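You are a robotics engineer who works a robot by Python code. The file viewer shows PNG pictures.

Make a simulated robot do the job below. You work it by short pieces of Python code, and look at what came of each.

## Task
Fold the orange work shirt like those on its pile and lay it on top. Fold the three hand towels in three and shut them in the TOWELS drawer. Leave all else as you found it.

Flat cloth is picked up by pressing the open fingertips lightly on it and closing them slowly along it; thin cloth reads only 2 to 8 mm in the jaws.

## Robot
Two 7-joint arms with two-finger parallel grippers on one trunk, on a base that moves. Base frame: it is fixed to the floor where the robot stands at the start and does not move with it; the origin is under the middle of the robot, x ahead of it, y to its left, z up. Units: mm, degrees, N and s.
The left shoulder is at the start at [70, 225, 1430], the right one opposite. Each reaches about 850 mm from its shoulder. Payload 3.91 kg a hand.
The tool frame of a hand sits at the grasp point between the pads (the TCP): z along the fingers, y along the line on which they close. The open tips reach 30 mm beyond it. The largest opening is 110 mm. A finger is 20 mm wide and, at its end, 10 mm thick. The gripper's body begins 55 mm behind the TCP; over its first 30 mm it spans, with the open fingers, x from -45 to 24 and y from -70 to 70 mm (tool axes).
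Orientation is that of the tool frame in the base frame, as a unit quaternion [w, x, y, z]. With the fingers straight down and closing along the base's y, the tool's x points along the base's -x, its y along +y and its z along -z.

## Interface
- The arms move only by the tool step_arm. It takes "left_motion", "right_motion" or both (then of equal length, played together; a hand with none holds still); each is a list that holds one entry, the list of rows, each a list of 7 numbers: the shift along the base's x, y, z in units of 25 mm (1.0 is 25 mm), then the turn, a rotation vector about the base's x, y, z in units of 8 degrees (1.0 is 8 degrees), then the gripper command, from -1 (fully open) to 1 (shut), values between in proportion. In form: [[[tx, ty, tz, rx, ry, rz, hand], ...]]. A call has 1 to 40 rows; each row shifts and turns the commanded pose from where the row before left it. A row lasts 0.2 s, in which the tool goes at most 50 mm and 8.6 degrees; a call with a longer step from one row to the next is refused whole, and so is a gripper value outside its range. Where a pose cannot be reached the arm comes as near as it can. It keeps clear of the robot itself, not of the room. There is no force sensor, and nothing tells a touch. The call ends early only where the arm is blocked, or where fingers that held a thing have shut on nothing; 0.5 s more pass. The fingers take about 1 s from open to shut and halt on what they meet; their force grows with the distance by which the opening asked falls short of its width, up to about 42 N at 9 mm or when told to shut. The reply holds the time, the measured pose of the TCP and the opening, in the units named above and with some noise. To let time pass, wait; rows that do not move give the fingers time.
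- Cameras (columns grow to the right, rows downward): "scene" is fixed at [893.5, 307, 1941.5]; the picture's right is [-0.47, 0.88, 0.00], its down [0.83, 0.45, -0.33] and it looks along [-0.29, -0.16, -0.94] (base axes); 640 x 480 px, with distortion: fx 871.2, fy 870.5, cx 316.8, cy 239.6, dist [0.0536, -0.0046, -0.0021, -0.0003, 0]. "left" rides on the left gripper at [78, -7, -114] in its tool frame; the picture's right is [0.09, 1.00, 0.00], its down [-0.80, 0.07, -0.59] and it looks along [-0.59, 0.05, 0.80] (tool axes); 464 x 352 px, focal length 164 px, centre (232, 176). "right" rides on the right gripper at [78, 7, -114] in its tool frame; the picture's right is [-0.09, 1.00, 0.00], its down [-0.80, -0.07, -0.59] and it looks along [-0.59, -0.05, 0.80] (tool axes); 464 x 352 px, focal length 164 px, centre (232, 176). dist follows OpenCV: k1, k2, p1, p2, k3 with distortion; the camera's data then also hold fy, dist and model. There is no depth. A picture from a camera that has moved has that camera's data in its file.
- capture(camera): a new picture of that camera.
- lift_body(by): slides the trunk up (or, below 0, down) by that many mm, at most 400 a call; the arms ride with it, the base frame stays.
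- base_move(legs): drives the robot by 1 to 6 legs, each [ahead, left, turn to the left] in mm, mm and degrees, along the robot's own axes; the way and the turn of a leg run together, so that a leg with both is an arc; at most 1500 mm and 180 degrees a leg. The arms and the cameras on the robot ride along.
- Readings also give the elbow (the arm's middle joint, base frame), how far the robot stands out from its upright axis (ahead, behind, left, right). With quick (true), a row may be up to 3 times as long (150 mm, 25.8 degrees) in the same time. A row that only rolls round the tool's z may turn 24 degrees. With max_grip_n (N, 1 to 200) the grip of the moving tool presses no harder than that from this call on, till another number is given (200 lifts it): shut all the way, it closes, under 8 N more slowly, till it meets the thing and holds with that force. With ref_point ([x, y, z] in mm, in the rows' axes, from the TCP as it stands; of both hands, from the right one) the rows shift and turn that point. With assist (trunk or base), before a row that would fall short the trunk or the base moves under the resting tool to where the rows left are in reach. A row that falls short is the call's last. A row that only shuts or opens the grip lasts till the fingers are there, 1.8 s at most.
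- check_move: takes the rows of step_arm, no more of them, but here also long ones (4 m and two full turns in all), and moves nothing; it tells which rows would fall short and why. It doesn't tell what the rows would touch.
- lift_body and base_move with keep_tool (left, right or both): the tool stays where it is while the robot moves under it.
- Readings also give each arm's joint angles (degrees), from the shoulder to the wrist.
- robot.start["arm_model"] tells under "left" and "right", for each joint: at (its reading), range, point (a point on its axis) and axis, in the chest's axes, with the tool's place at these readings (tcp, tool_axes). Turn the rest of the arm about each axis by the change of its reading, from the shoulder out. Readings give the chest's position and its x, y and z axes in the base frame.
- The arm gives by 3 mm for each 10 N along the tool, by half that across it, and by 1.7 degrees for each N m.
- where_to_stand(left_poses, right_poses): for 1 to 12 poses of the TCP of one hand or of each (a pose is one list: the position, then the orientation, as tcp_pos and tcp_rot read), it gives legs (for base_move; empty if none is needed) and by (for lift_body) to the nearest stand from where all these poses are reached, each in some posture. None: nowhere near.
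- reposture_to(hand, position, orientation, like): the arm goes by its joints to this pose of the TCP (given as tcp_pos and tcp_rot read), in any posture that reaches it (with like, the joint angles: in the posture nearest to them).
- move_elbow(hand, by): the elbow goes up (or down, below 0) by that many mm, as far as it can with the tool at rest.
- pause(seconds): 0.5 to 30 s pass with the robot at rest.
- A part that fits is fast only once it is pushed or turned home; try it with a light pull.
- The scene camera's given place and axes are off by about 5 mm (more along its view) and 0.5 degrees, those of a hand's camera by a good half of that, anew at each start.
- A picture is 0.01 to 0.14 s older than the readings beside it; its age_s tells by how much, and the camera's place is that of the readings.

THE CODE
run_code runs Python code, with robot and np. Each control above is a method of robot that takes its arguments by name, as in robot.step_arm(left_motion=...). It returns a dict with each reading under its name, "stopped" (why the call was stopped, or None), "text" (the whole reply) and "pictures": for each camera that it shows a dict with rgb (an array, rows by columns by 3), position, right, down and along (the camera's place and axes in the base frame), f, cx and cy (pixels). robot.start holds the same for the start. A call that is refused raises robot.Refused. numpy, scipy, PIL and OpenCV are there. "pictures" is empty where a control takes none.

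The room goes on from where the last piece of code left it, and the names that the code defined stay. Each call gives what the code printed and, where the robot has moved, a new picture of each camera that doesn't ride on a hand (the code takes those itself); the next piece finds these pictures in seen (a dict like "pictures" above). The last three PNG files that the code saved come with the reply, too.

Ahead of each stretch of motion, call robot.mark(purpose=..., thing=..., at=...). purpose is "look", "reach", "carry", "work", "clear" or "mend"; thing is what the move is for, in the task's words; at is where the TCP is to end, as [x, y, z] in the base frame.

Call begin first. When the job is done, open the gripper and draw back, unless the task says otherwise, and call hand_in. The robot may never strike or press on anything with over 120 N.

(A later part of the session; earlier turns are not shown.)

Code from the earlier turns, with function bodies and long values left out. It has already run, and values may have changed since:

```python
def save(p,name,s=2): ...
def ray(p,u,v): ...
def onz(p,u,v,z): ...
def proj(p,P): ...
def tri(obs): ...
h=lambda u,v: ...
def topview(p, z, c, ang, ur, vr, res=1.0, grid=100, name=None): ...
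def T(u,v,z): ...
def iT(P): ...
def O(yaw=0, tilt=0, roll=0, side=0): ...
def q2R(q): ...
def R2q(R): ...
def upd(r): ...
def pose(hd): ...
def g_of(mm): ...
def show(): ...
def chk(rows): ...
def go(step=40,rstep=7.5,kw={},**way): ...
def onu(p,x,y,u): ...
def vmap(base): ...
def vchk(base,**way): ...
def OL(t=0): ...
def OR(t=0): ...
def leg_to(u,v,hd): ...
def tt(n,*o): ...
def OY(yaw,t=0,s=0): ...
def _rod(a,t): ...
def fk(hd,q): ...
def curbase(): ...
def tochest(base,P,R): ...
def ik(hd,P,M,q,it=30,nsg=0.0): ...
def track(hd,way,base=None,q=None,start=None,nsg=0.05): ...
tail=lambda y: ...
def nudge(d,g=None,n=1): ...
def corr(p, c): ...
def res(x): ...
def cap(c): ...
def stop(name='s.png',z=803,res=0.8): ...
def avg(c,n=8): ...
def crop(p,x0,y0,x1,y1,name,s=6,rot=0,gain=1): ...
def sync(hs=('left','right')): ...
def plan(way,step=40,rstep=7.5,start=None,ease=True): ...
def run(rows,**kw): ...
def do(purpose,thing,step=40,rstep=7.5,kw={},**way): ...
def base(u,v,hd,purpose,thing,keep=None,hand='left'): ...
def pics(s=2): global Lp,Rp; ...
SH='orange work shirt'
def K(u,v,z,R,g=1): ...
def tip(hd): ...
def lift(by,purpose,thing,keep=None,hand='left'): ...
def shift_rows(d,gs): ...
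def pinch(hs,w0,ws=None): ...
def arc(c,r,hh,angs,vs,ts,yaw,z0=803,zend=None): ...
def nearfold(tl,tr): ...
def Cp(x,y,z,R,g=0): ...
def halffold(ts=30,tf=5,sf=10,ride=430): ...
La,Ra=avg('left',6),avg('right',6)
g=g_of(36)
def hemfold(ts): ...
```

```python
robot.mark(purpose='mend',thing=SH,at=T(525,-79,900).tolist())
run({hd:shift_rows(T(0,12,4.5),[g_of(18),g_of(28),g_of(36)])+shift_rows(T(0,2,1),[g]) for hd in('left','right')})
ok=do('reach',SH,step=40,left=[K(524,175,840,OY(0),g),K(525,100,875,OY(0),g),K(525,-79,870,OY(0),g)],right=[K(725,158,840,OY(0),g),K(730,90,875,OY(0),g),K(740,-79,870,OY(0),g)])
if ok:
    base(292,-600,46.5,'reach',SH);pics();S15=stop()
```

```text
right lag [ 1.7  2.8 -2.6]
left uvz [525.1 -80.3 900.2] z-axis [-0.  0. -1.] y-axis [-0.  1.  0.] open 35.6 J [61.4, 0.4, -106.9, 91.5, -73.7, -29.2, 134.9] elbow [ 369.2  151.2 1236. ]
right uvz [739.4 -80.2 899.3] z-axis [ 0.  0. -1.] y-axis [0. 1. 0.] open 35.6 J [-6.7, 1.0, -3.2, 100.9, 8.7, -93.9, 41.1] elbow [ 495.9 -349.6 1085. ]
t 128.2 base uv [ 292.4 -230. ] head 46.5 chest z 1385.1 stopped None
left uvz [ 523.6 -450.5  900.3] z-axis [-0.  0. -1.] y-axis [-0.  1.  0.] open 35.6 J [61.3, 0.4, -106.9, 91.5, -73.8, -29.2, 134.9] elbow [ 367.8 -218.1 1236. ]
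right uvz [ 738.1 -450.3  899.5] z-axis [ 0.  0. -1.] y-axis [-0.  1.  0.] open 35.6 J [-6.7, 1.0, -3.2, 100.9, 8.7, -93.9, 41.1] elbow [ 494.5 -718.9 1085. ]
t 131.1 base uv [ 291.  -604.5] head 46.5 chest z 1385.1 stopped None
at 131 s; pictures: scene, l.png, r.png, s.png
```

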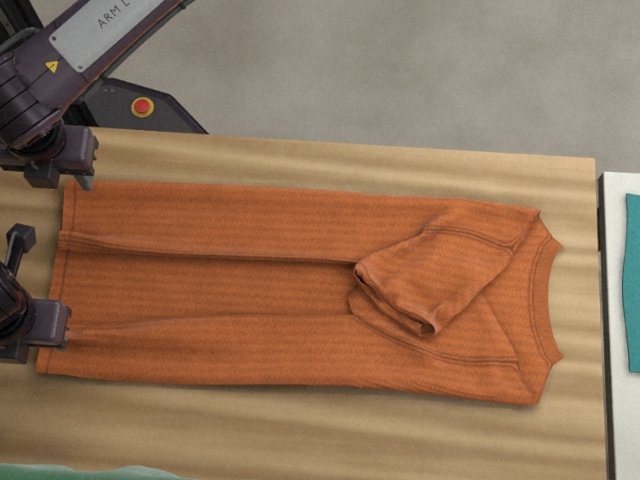

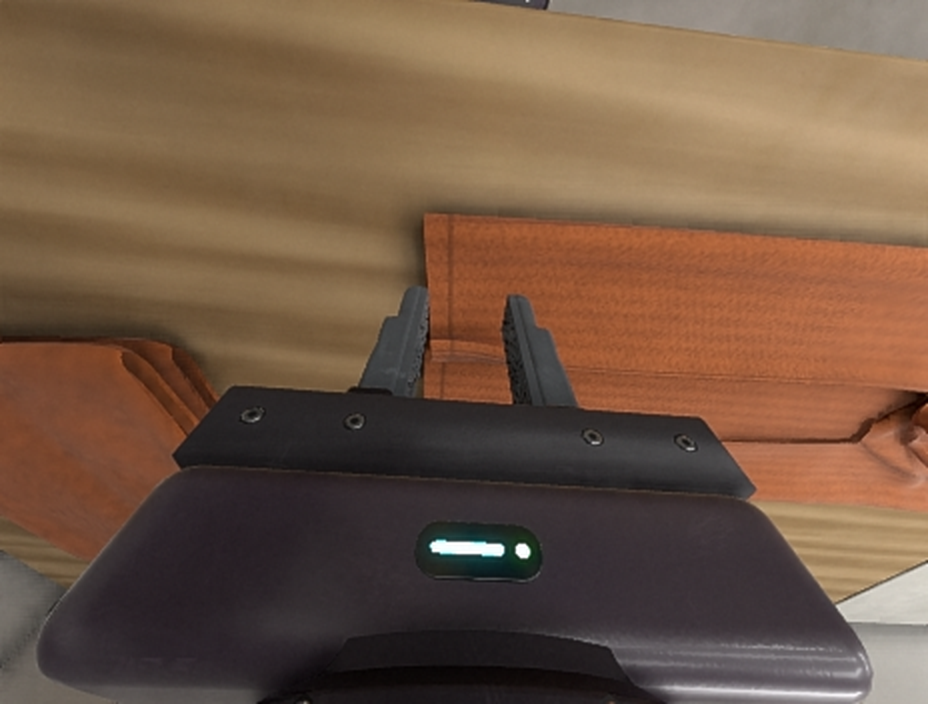

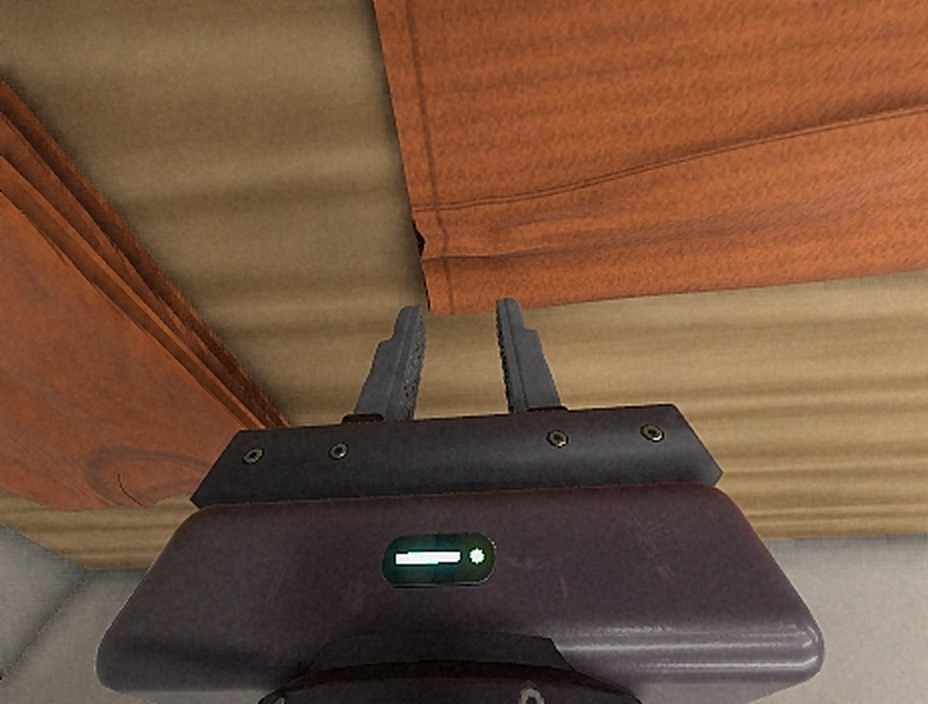

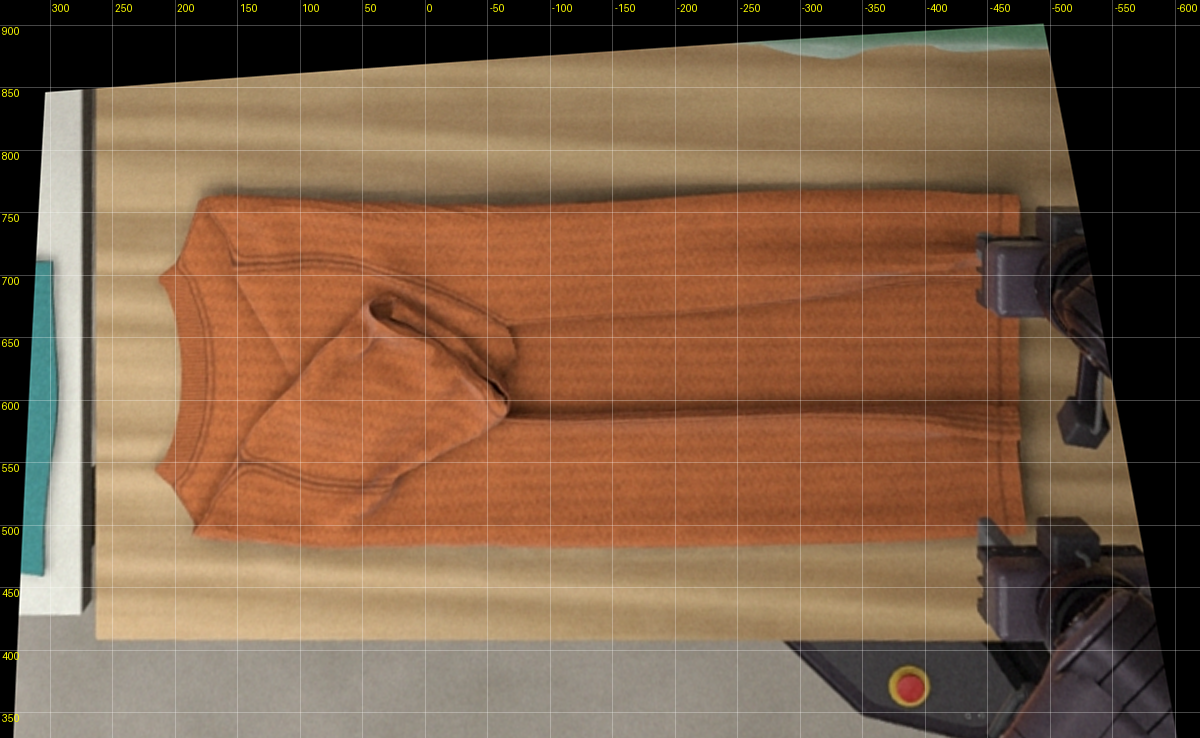

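```python
g=g_of(42)
a=iT(onz(Lp,*h(428,262),805));b=iT(onz(Rp,*h(426,285),806));print(a,b)
vL,vR=float(a[1]+35),float(b[1]+35)
if do('reach',SH,step=25,left=[K(522,vL,830,OY(0),g),K(522,vL,802.5,OY(0),g)],right=[K(743,vR,830,OY(0),g),K(743,vR,802.2,OY(0),g)]):
    robot.mark(purpose='work',thing=SH,at=pose('left')[0].tolist())
    pinch(['left','right'],42,[35,28,21,14]);show();pics()
```

```text
[ 528.  -475.6  805. ] [ 750. -474.  806.]
left lag [0.  0.9 2.2]
right lag [-0.2  1.   2.2]
left uvz [ 522.  -439.7  834.7] z-axis [-0.  0. -1.] y-axis [-0.  1.  0.] open 41.6 J [56.0, 0.4, -111.6, 81.1, -63.0, -30.4, 123.6] elbow [ 356.1 -229.3 1212. ]
right uvz [ 742.8 -438.   834.4] z-axis [ 0.  0. -1.] y-axis [0. 1. 0.] open 41.6 J [-3.5, -0.9, -2.2, 87.1, 8.4, -83.3, 40.4] elbow [ 498.7 -700.  1085. ]
t 132.2 base uv [ 291.  -604.5] head 46.6 chest z 1385.5 stopped None
left lag [0.4 0.3 3.3]
right lag [-0.2  1.8  2.5]
left uvz [ 522.4 -440.3  835.8] z-axis [-0. -0. -1.] y-axis [ 0.  1. -0.] open 7.6 J [56.1, 0.4, -111.5, 81.3, -63.2, -30.3, 123.5] elbow [ 356.1 -229.3 1212. ]
right uvz [ 742.8 -437.2  834.7] z-axis [ 0.  0. -1.] y-axis [-0.  1.  0.] open 7.9 J [-3.3, -0.8, -2.5, 87.1, 8.4, -83.5, 40.5] elbow [ 500.1 -699.5 1085. ]
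t 139.4 base uv [ 291.  -604.5] head 46.6 chest z 1385.2 stopped None
at 140 s; pictures: scene, l.png, r.png
```

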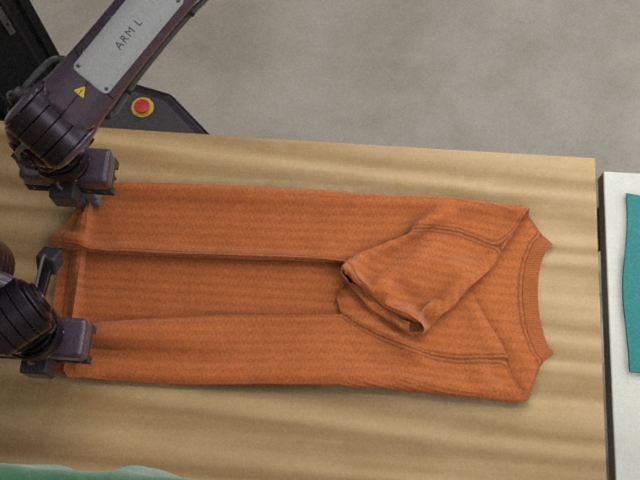

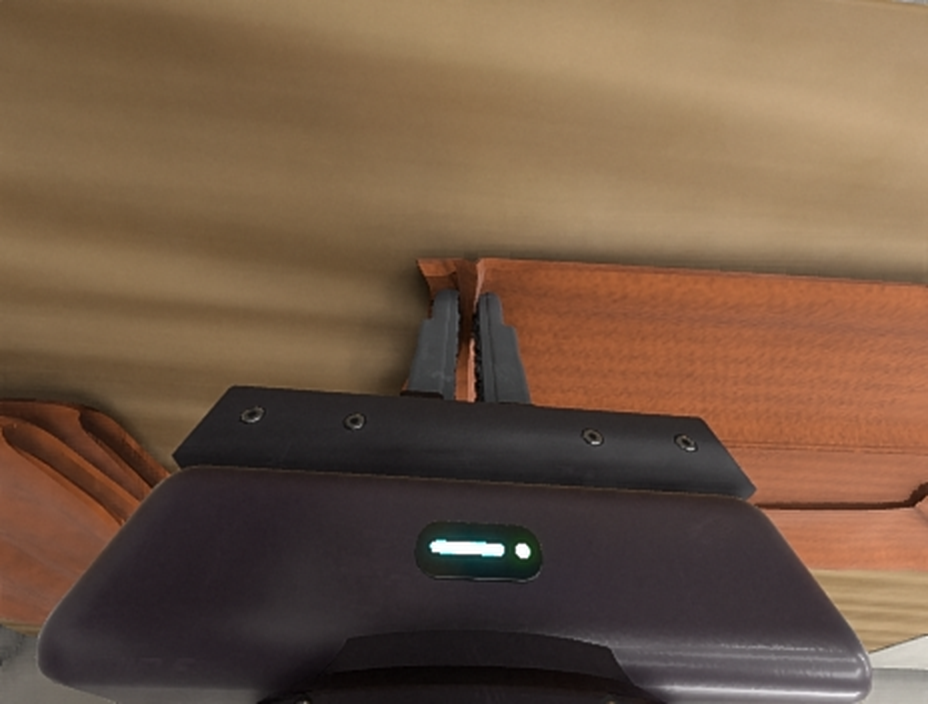

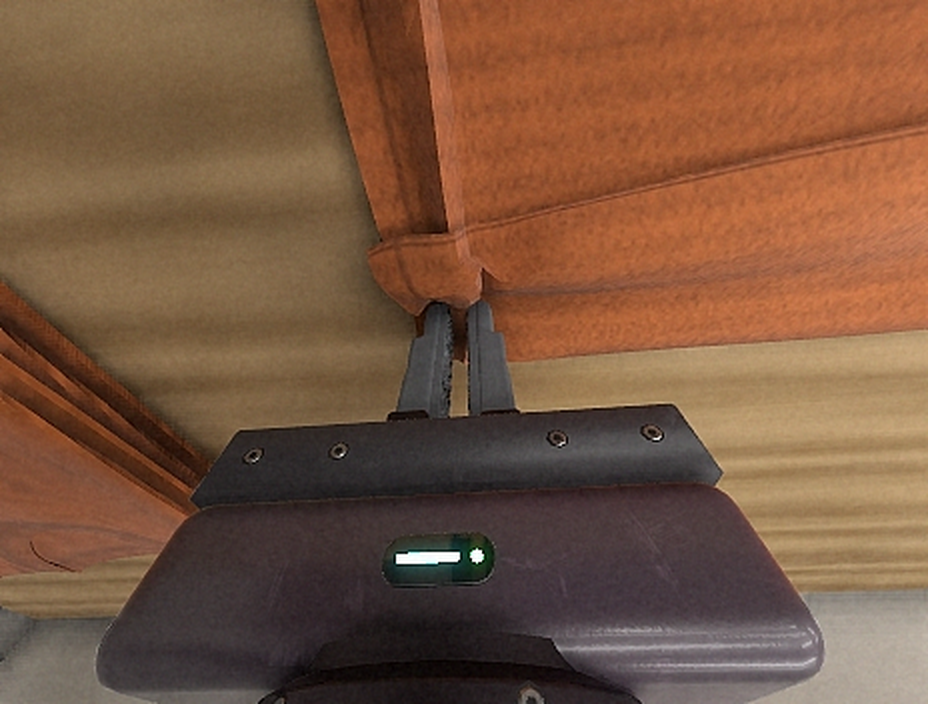

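```python
ok=do('work',SH,step=30,left=[K(522,-418,890,OY(0)),K(522,-355,990,OY(0,5,5))],right=[K(743,-416,890,OY(0)),K(743,-353,990,OY(0,5,5))])
pics()
```

```text
left uvz [ 519.7 -356.3 1020.3] z-axis [ 0.09  0.08 -0.99] y-axis [-0.    1.    0.08] open 7.3 J [90.5, 11.0, -111.2, 114.6, -71.7, -15.2, 145.7] elbow [ 352.7 -152.  1382. ]
right uvz [ 740.2 -354.2 1019.7] z-axis [ 0.08  0.08 -0.99] y-axis [0.   1.   0.08] open 7.3 J [8.3, 3.1, -15.1, 105.1, 11.5, -105.9, 50.8] elbow [ 553.  -667.4 1092. ]
t 141.6 base uv [ 291.  -604.6] head 46.6 chest z 1385.8 stopped None
at 142 s; pictures: scene, l.png, r.png
```

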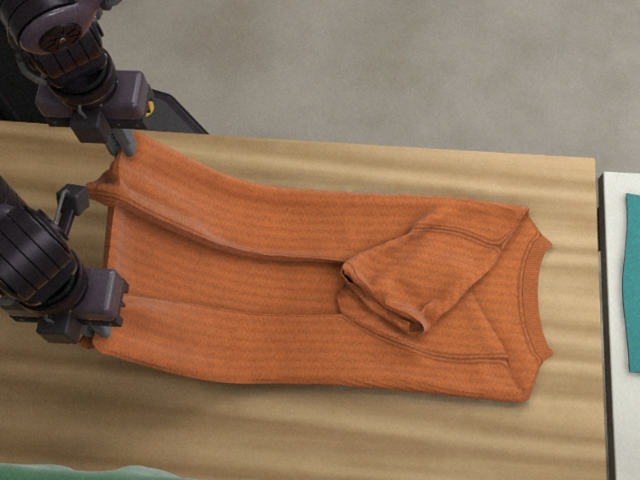

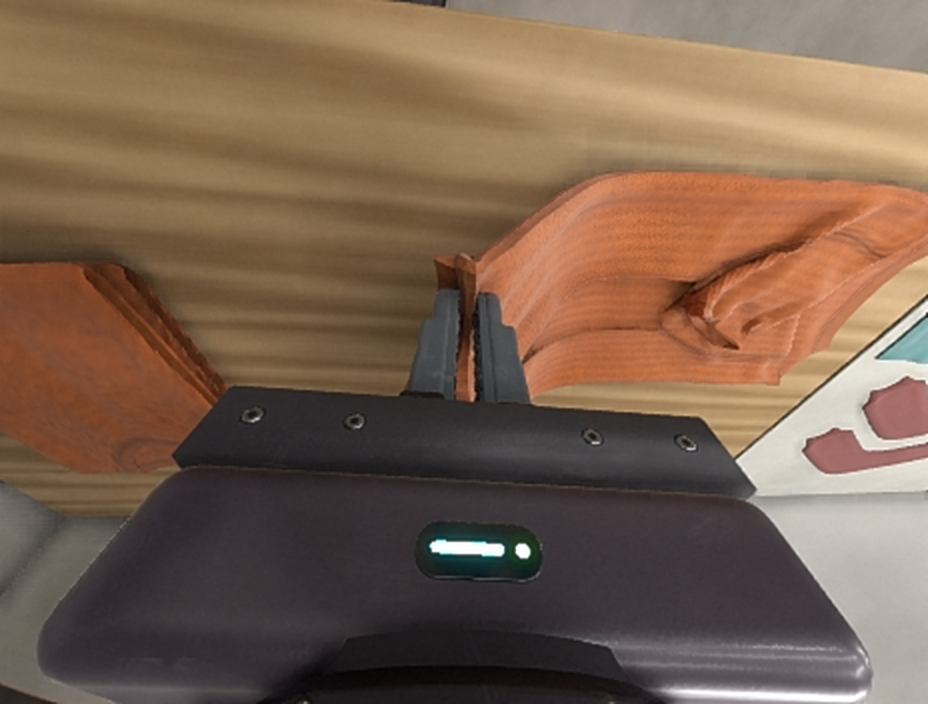

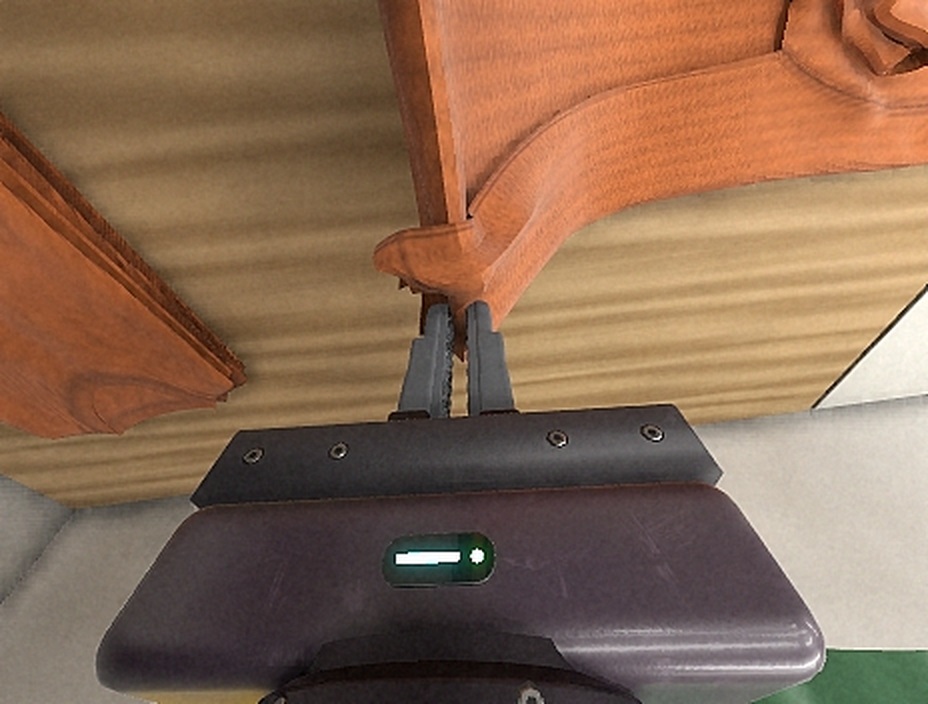

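```python
Lq,Rq=Lp,Rp
b0=curbase();base(b0[0],b0[1]+395,b0[2],'work',SH)
ok=do('work',SH,step=28,left=[K(522,98,900,OY(0,0,-13)),K(522,118,822,OY(0,0,-24))],right=[K(743,100,900,OY(0,0,-13)),K(743,120,822,OY(0,0,-24))])
pics();S16=stop()
```

```text
left uvz [ 520.7   39.6 1019.5] z-axis [ 0.09  0.08 -0.99] y-axis [-0.    1.    0.08] open 7.3 J [90.4, 11.1, -111.2, 114.7, -71.6, -15.4, 145.7] elbow [ 354.   243.6 1381. ]
right uvz [ 741.6   41.4 1019.5] z-axis [ 0.09  0.08 -0.99] y-axis [0.   1.   0.09] open 7.3 J [8.0, 3.4, -15.3, 105.4, 11.5, -105.6, 50.9] elbow [ 554.3 -274.  1092. ]
t 145.3 base uv [ 292.9 -202. ] head 46.6 chest z 1385.8 stopped None
NOT DONE 8 right hand would fall short: row 8 (row 8: the arm is stretched; short by 12.0 mm and 2.0 degrees; the last pose is in reach with the trunk moved by -150.0 mm; with assist the robot looks for a place from which the rows are in reach)
at 145 s; pictures: scene, l.png, r.png, s.png
```

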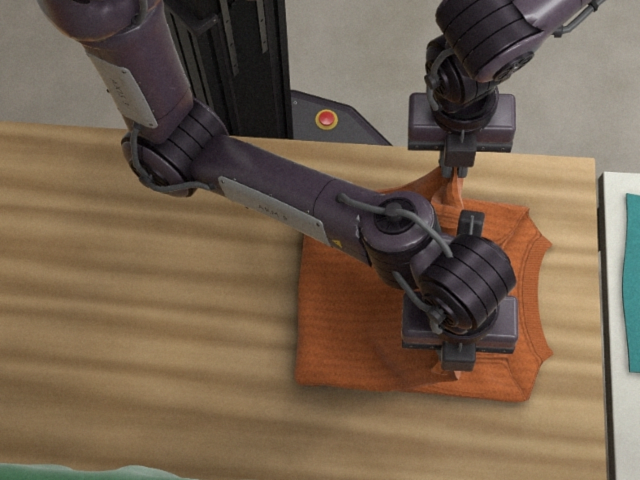

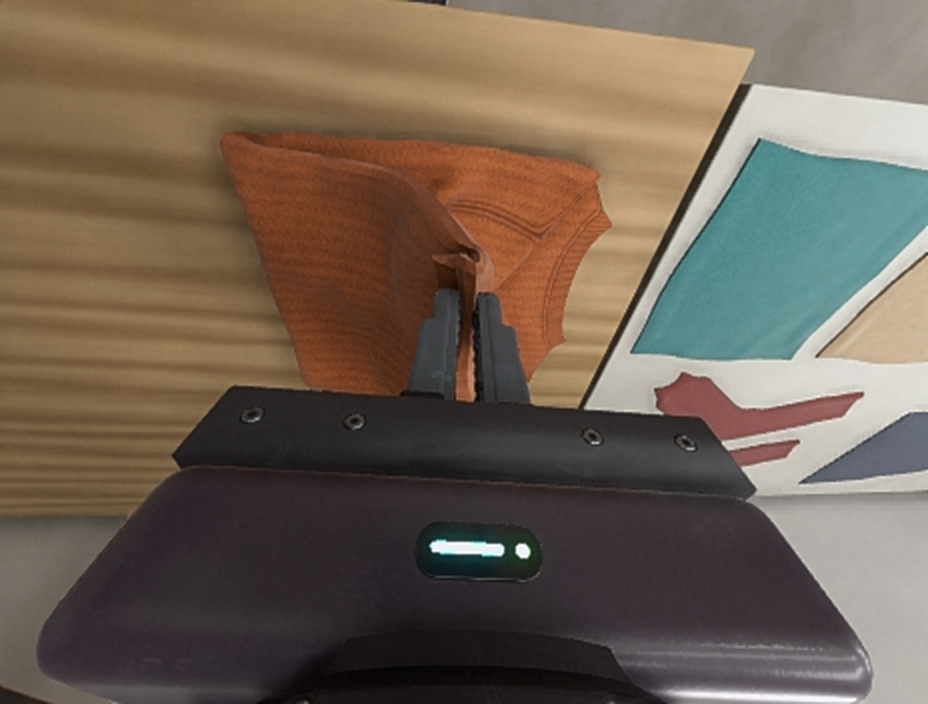

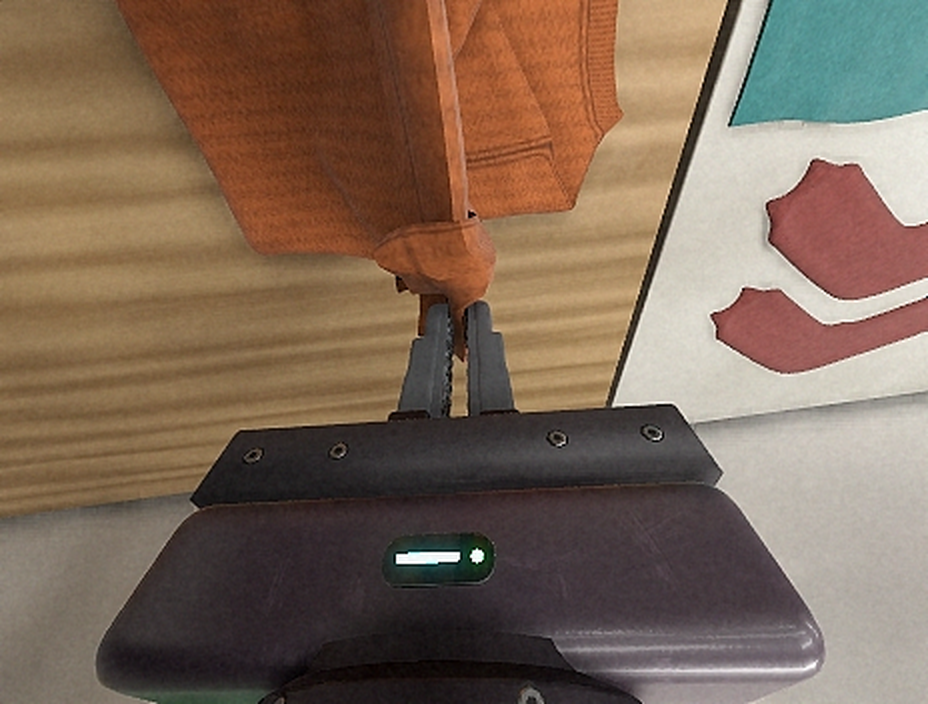

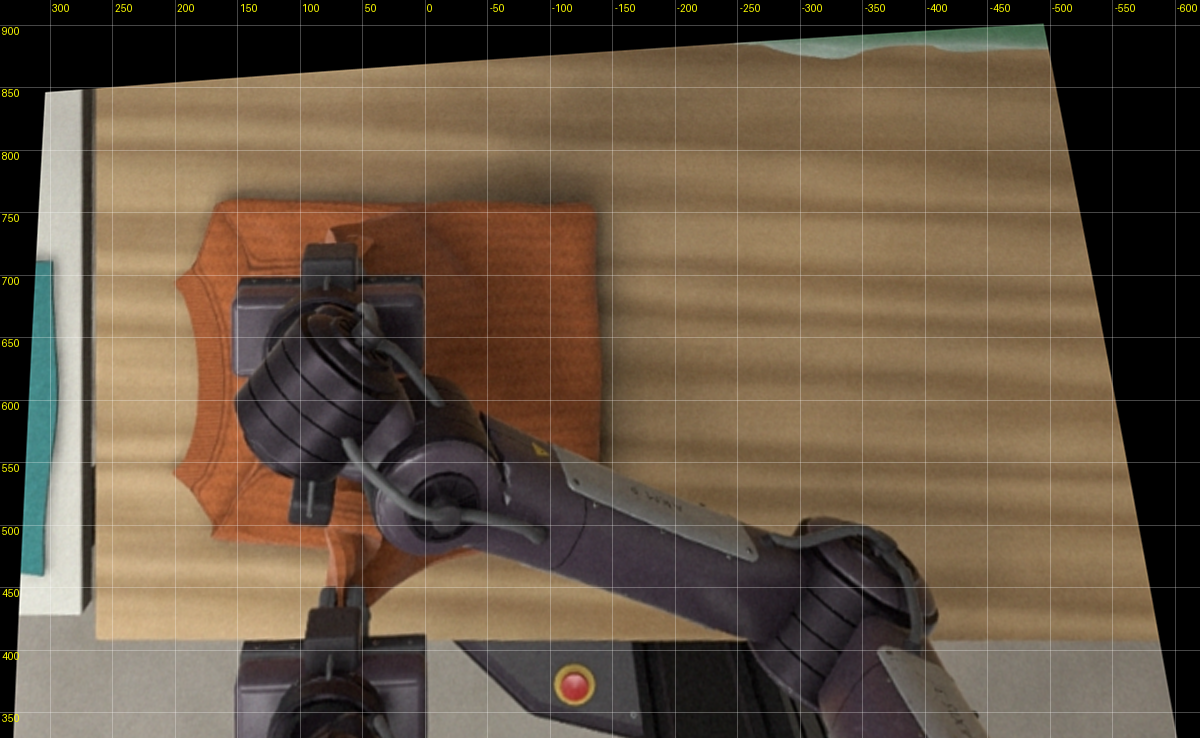

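```python
ok=do('work',SH,step=28,left=[K(520,98,900,OY(0,0,-13)),K(519,122,822,OY(0,0,-24))],right=[K(741,100,900,OY(0,0,-10)),K(740,122,822,OY(0,0,-17))])
pics();S16=stop()
```

```text
left lag [-1.   0.4  1.2]
left uvz [518.  134.6 850.6] z-axis [ 0.   -0.41 -0.91] y-axis [ 0.    0.91 -0.41] open 6.9 J [70.7, 21.2, -119.0, 74.1, -47.2, 15.3, 98.2] elbow [ 294.   256.6 1281. ]
right uvz [740.9 130.9 850.8] z-axis [ 0.   -0.29 -0.96] y-axis [-0.    0.96 -0.29] open 7.3 J [40.0, -10.8, -20.9, 29.6, 9.5, -85.9, 59.1] elbow [ 597.1 -118.8 1172. ]
t 148.3 base uv [ 292.8 -202. ] head 46.6 chest z 1384.9 stopped None
at 148 s; pictures: scene, l.png, r.png, s.png
```

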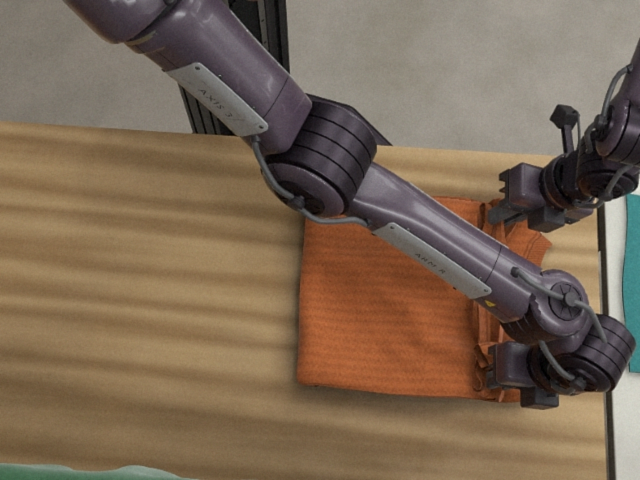

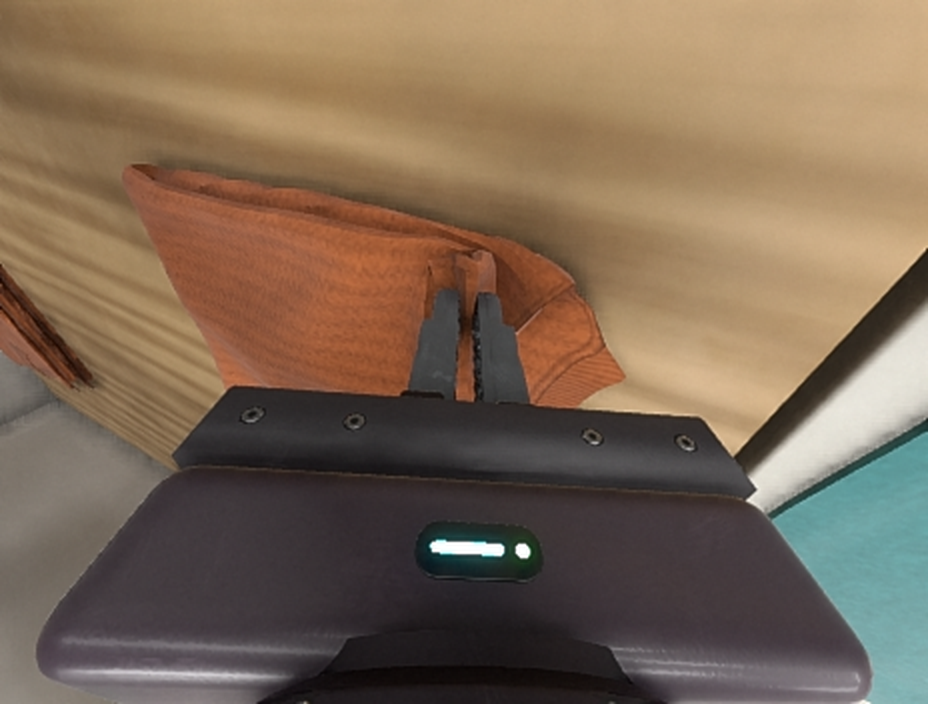

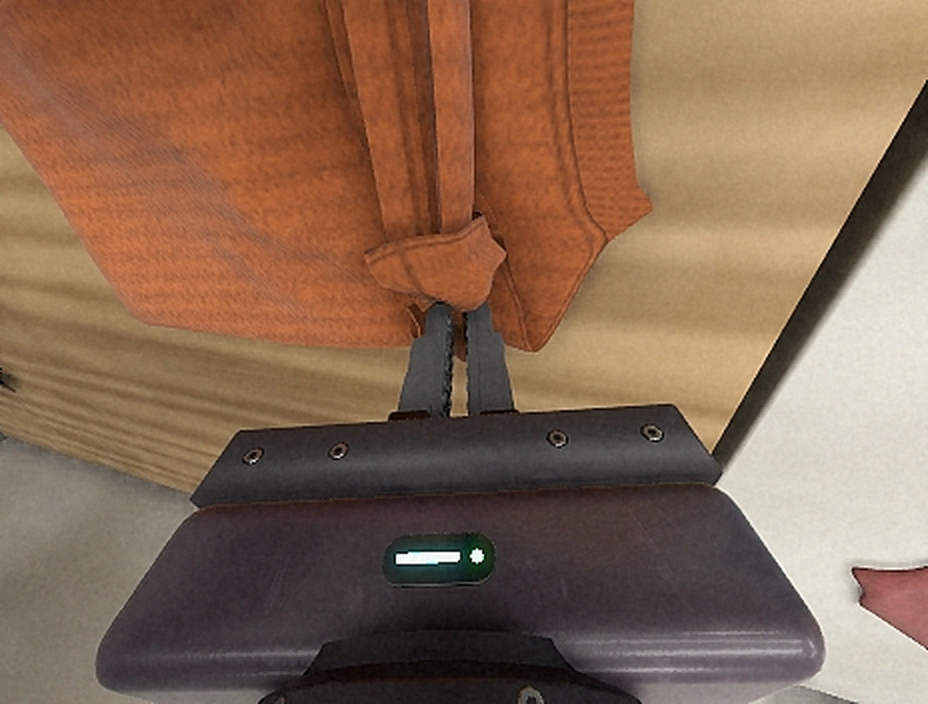

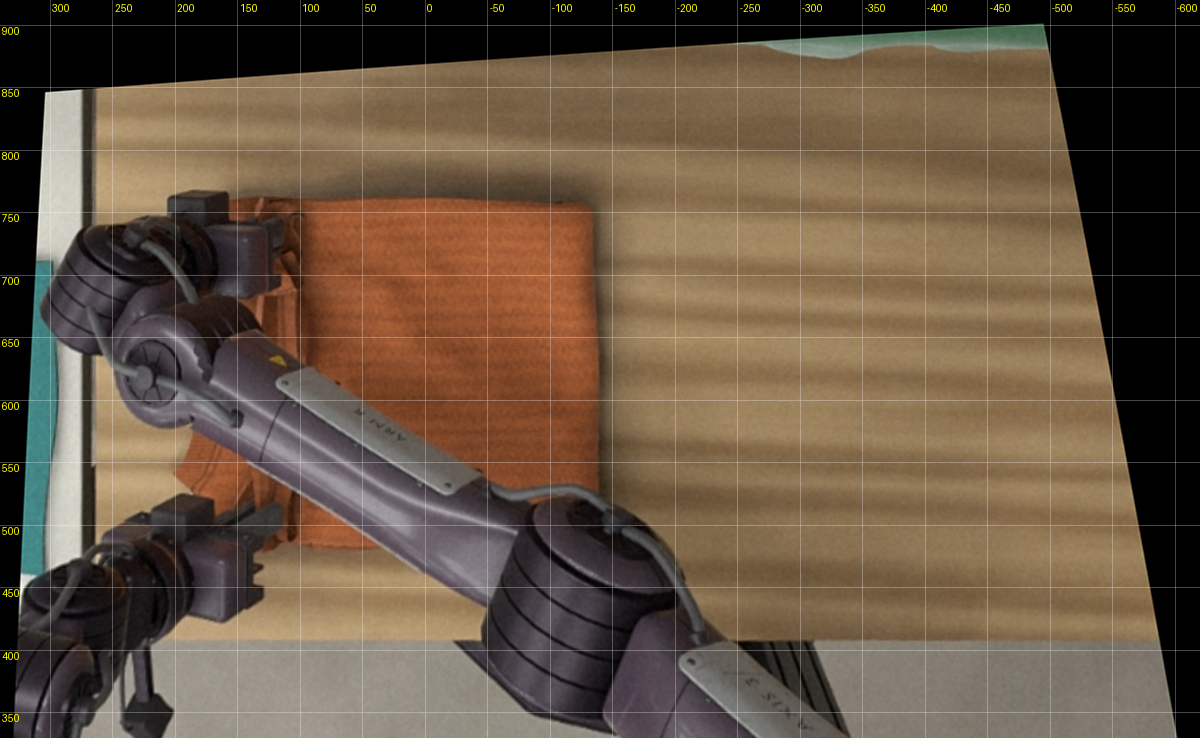

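```python
robot.mark(purpose='clear',thing=SH,at=(pose('left')[0]+T(0,14,10)).tolist())
g=g_of(50)
run({hd:shift_rows(T(0,14,8),[g_of(20),g_of(35),g])+shift_rows(T(0,0,2),[g,g]) for hd in('left','right')})
show();pics()
```

```text
left uvz [519.2 147.9 859.2] z-axis [ 0.   -0.41 -0.91] y-axis [-0.    0.91 -0.41] open 49.5 J [72.3, 21.8, -119.8, 73.8, -47.2, 17.3, 98.3] elbow [ 293.4  260.2 1291. ]
right uvz [740.2 143.9 861. ] z-axis [-0.   -0.29 -0.96] y-axis [ 0.    0.96 -0.29] open 50.2 J [44.0, -12.6, -20.0, 24.0, 9.0, -84.9, 59.9] elbow [ 599.7 -103.5 1190. ]
t 150.4 base uv [ 292.8 -202. ] head 46.6 chest z 1386.4 stopped None
at 151 s; pictures: scene, l.png, r.png
```

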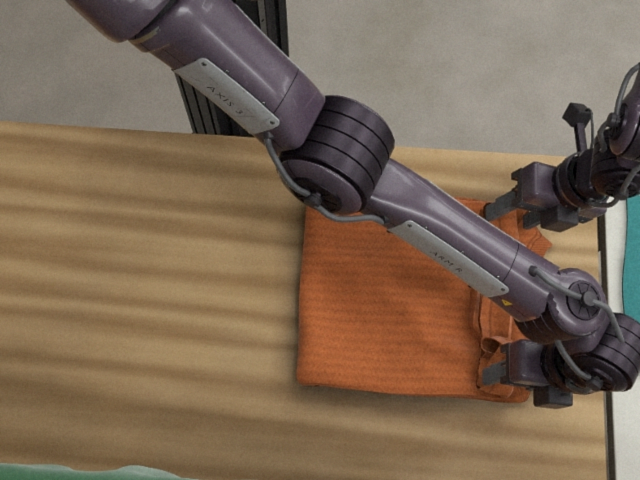

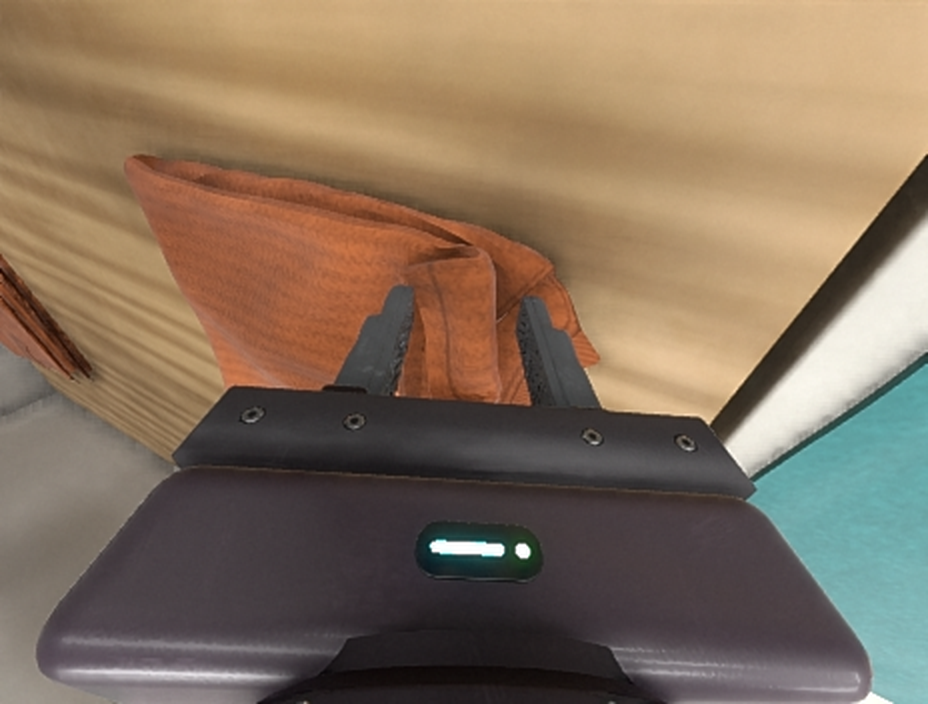

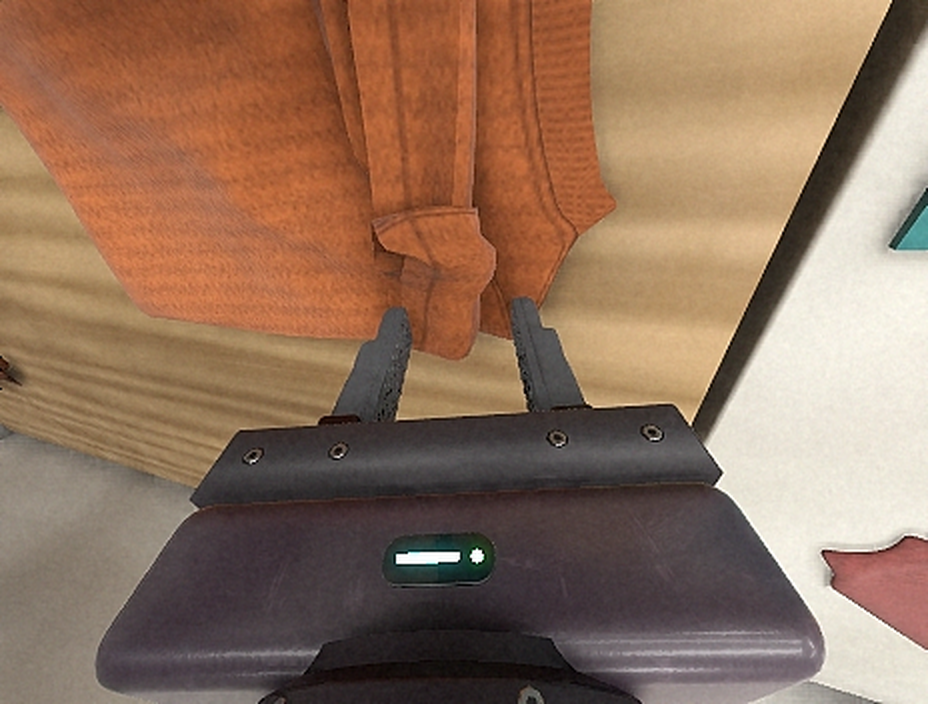

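```python
print(tip('left'),tip('right'))
ok=do('work',SH,step=14,left=[K(519,138,830,OY(0,0,-10),g),K(519,165,826,OY(0,0,-3),g),K(519,192,825,OY(0,0,3),g),K(519,200,870,OY(0,0,5),g)],right=[K(740,138,830,OY(0,0,-8),g),K(740,165,826,OY(0,0,-1),g),K(740,192,825,OY(0,0,5),g),K(738,200,870,OY(0,0,7),g)])
pics();S16=stop()
```

```text
[519.3 135.7 831.8] [740.1 135.1 832.3]
left uvz [519.6 197.2 900. ] z-axis [ 0.    0.08 -1.  ] y-axis [0.   1.   0.08] open 49.5 J [81.6, 20.8, -122.6, 88.1, -55.8, -11.4, 111.0] elbow [ 305.2  266.9 1334. ]
right uvz [738.2 196.1 900.2] z-axis [-0.    0.12 -0.99] y-axis [-0.    0.99  0.12] open 50.2 J [30.1, -11.5, -11.8, 53.3, 3.1, -78.8, 59.1] elbow [ 570.  -147.2 1143. ]
t 153.7 base uv [ 292.8 -202. ] head 46.6 chest z 1386.2 stopped None
at 154 s; pictures: scene, l.png, r.png, s.png
```

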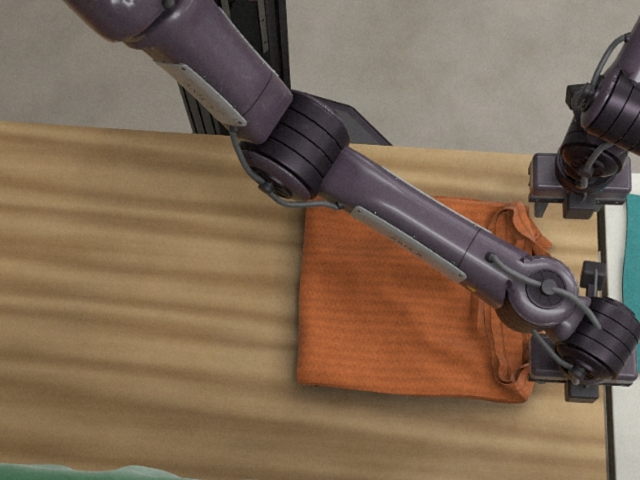

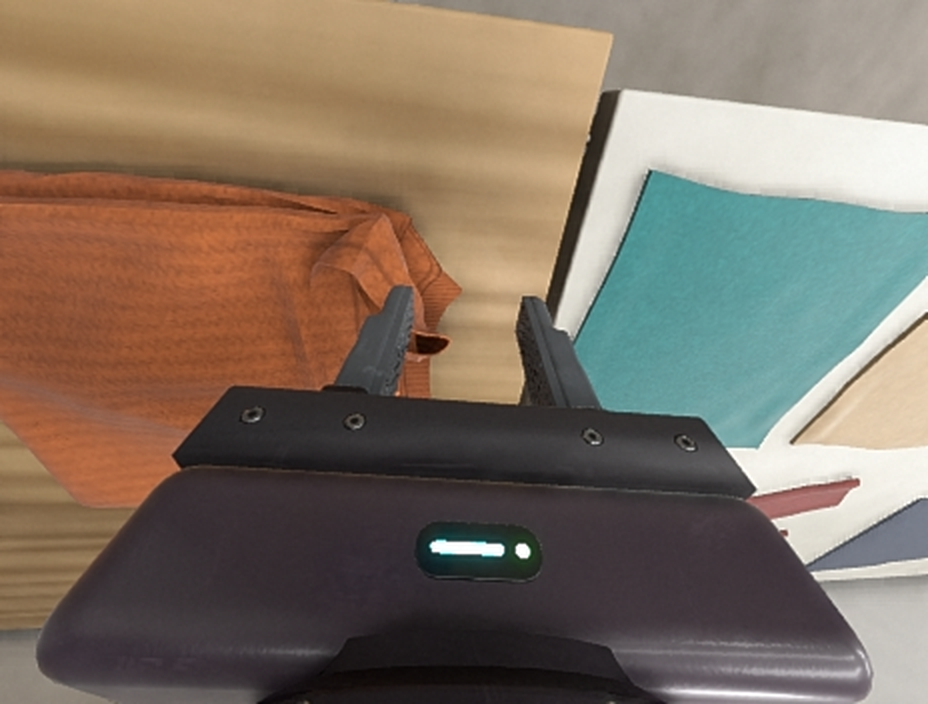

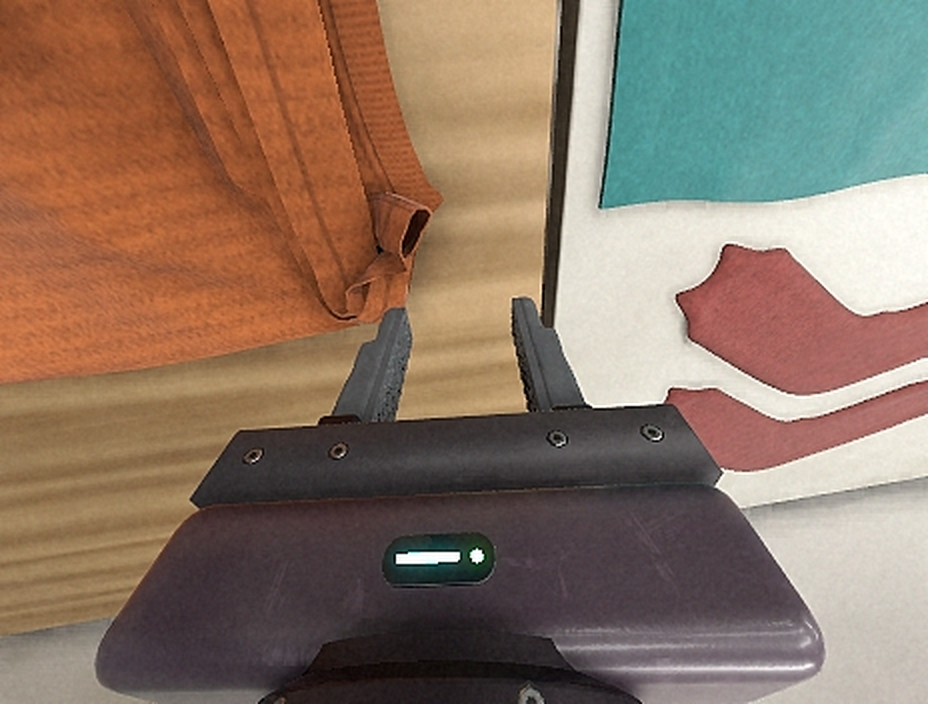

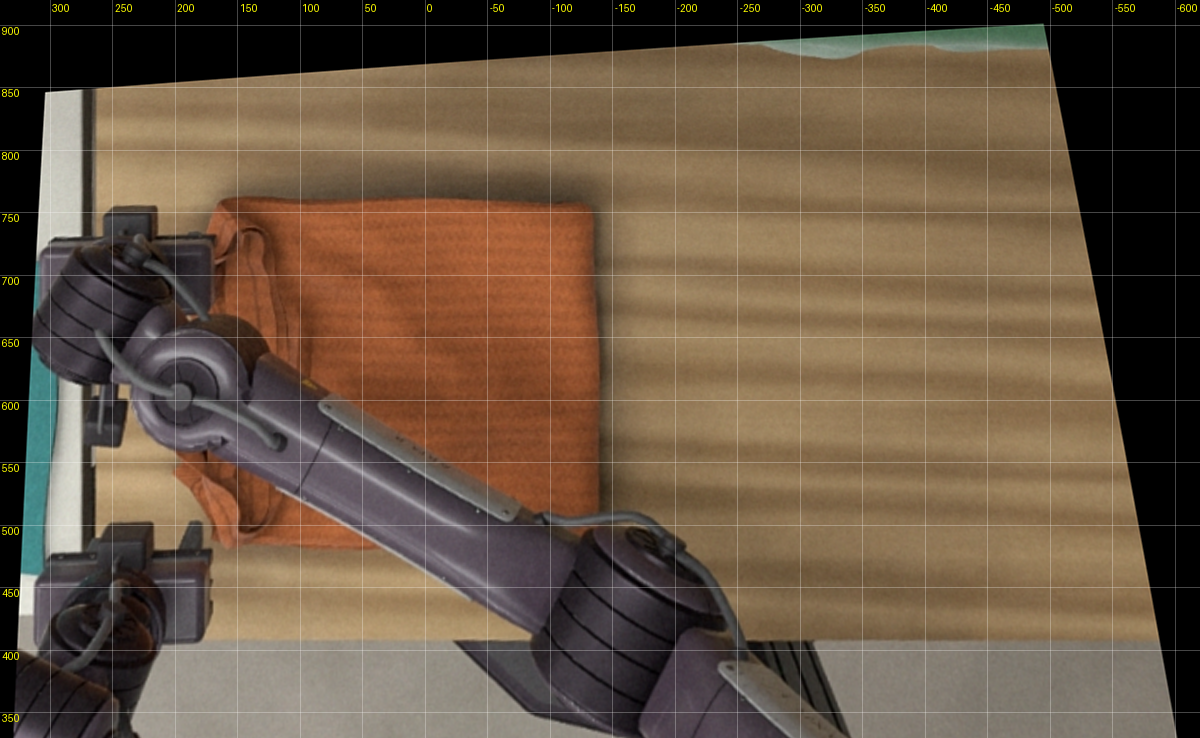

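```python
g=g_of(96)
def turnpath(c0,c1,offs,z,n=6,a1=90):
    w=[]
    for i in range(n+1):
        s=i/n;a=np.radians(a1*s);c=np.array(c0)+(np.array(c1)-np.array(c0))*s**1.5
        w.append(K(c[0]-offs*np.sin(a),c[1]+offs*np.cos(a),z,OY(-90+a1*s),g))
    return w
c0,c1=(622,25),(515,-20)
tl=turnpath(c0,c1,57,808);tr=turnpath(c0,c1,-130,807.5)
pl=[K(560,160,875,OY(-35),g),K(615,90,860,OY(-85),g),K(622,82,835,OY(-90),g)]
pr=[K(745,10,875,OY(-30),g),K(640,-100,860,OY(-82),g),K(622,-105,835,OY(-90),g)]
vchk(None,left=pl+tl,right=pr+tr)
```

```text
None every row is in reach
at 154 s; pictures: scene
```

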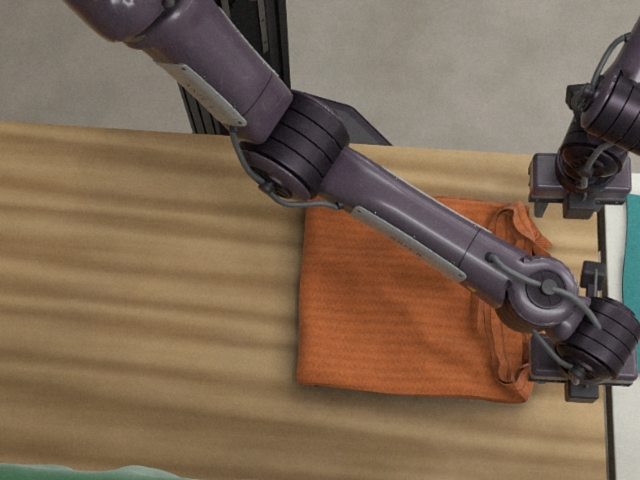

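```python
ok=do('reach',SH,step=35,left=pl+[K(622,82,809.5,OY(-90),g)],right=pr+[K(622,-105,808.5,OY(-90),g)])
print(tip('left'),tip('right'));pics()
```

```text
left lag [ 1.1 -2.1  1.1]
right lag [ 0.6 -1.2  1.5]
left uvz [623.1  79.9 840.6] z-axis [-0.  0. -1.] y-axis [ 1.  0. -0.] open 96.0 J [70.9, -7.9, -125.0, 58.2, -53.3, -0.6, 25.5] elbow [ 408.3  159.9 1278. ]
right uvz [ 622.6 -106.2  840. ] z-axis [-0. -0. -1.] y-axis [ 1.  0. -0.] open 96.0 J [-24.4, 0.0, -16.9, 105.4, 41.8, -79.3, 110.5] elbow [ 426.1 -382.8 1104. ]
t 157.4 base uv [ 292.9 -202. ] head 46.6 chest z 1385.1 stopped None
[623.   79.9 810.6] [ 622.6 -106.3  810. ]
at 158 s; pictures: scene, l.png, r.png
```

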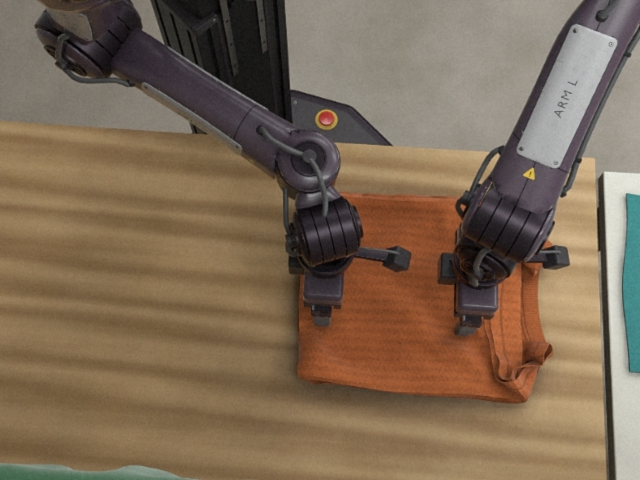

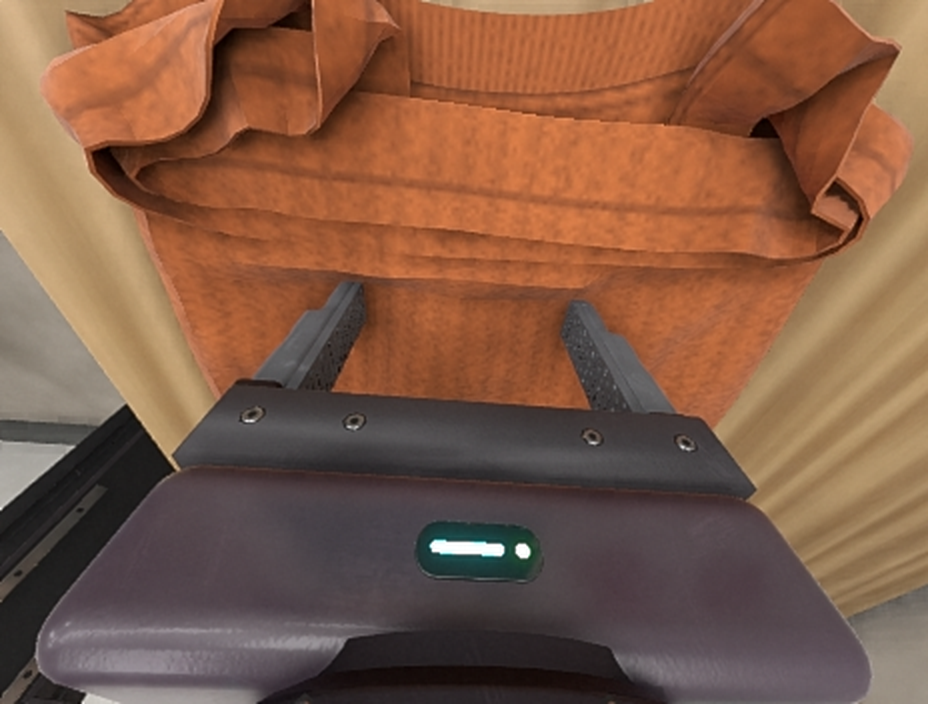

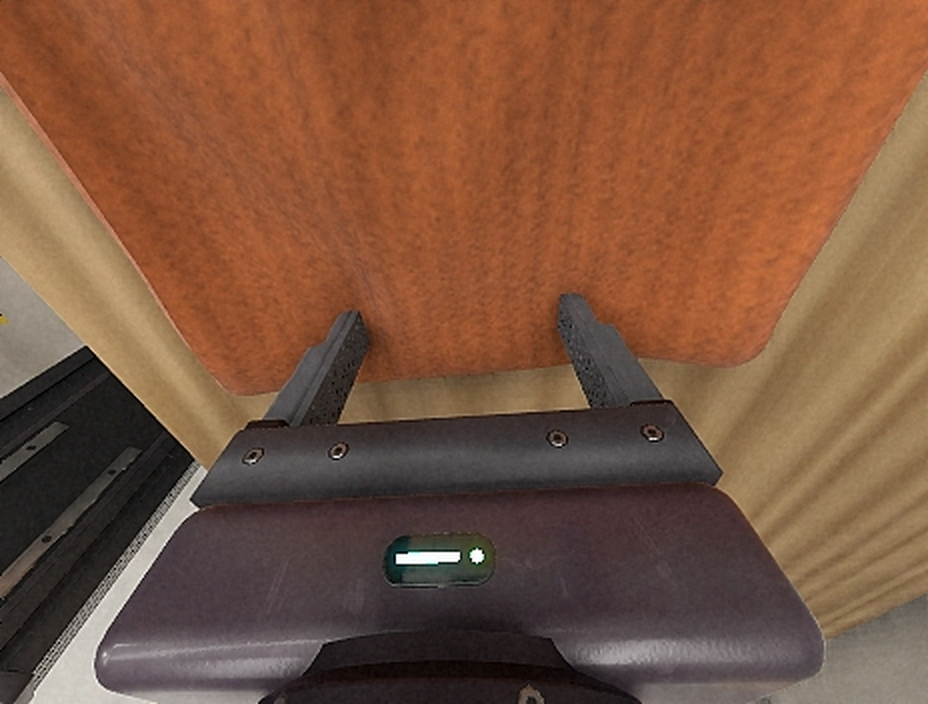

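```python
tl=turnpath(c0,c1,57,808.6,9)[1:];tr=turnpath(c0,c1,-130,808,9)[1:]
ok=do('carry',SH,step=16,rstep=5,left=tl,right=tr)
print(tip('left'),tip('right'));pics();S17=stop()
```

```text
left lag [ 0.9 -1.5  1.4]
right lag [ 0.7 -1.   1.9]
left uvz [458.9 -21.5 840. ] z-axis [ 0. -0. -1.] y-axis [-0.  1. -0.] open 96.0 J [48.5, 15.8, -104.4, 94.7, -65.2, -41.7, 118.2] elbow [ 280.9  201.  1188. ]
right uvz [645.7 -21.  839.9] z-axis [ 0. -0. -1.] y-axis [ 0.  1. -0.] open 96.0 J [-10.3, 3.4, -17.5, 94.9, 0.6, -83.9, 63.8] elbow [ 488.1 -342.8 1088. ]
t 162.1 base uv [ 292.8 -202. ] head 46.6 chest z 1386.2 stopped None
[458.9 -21.7 810. ] [645.7 -21.1 809.9]
at 163 s; pictures: scene, l.png, r.png, s.png
```

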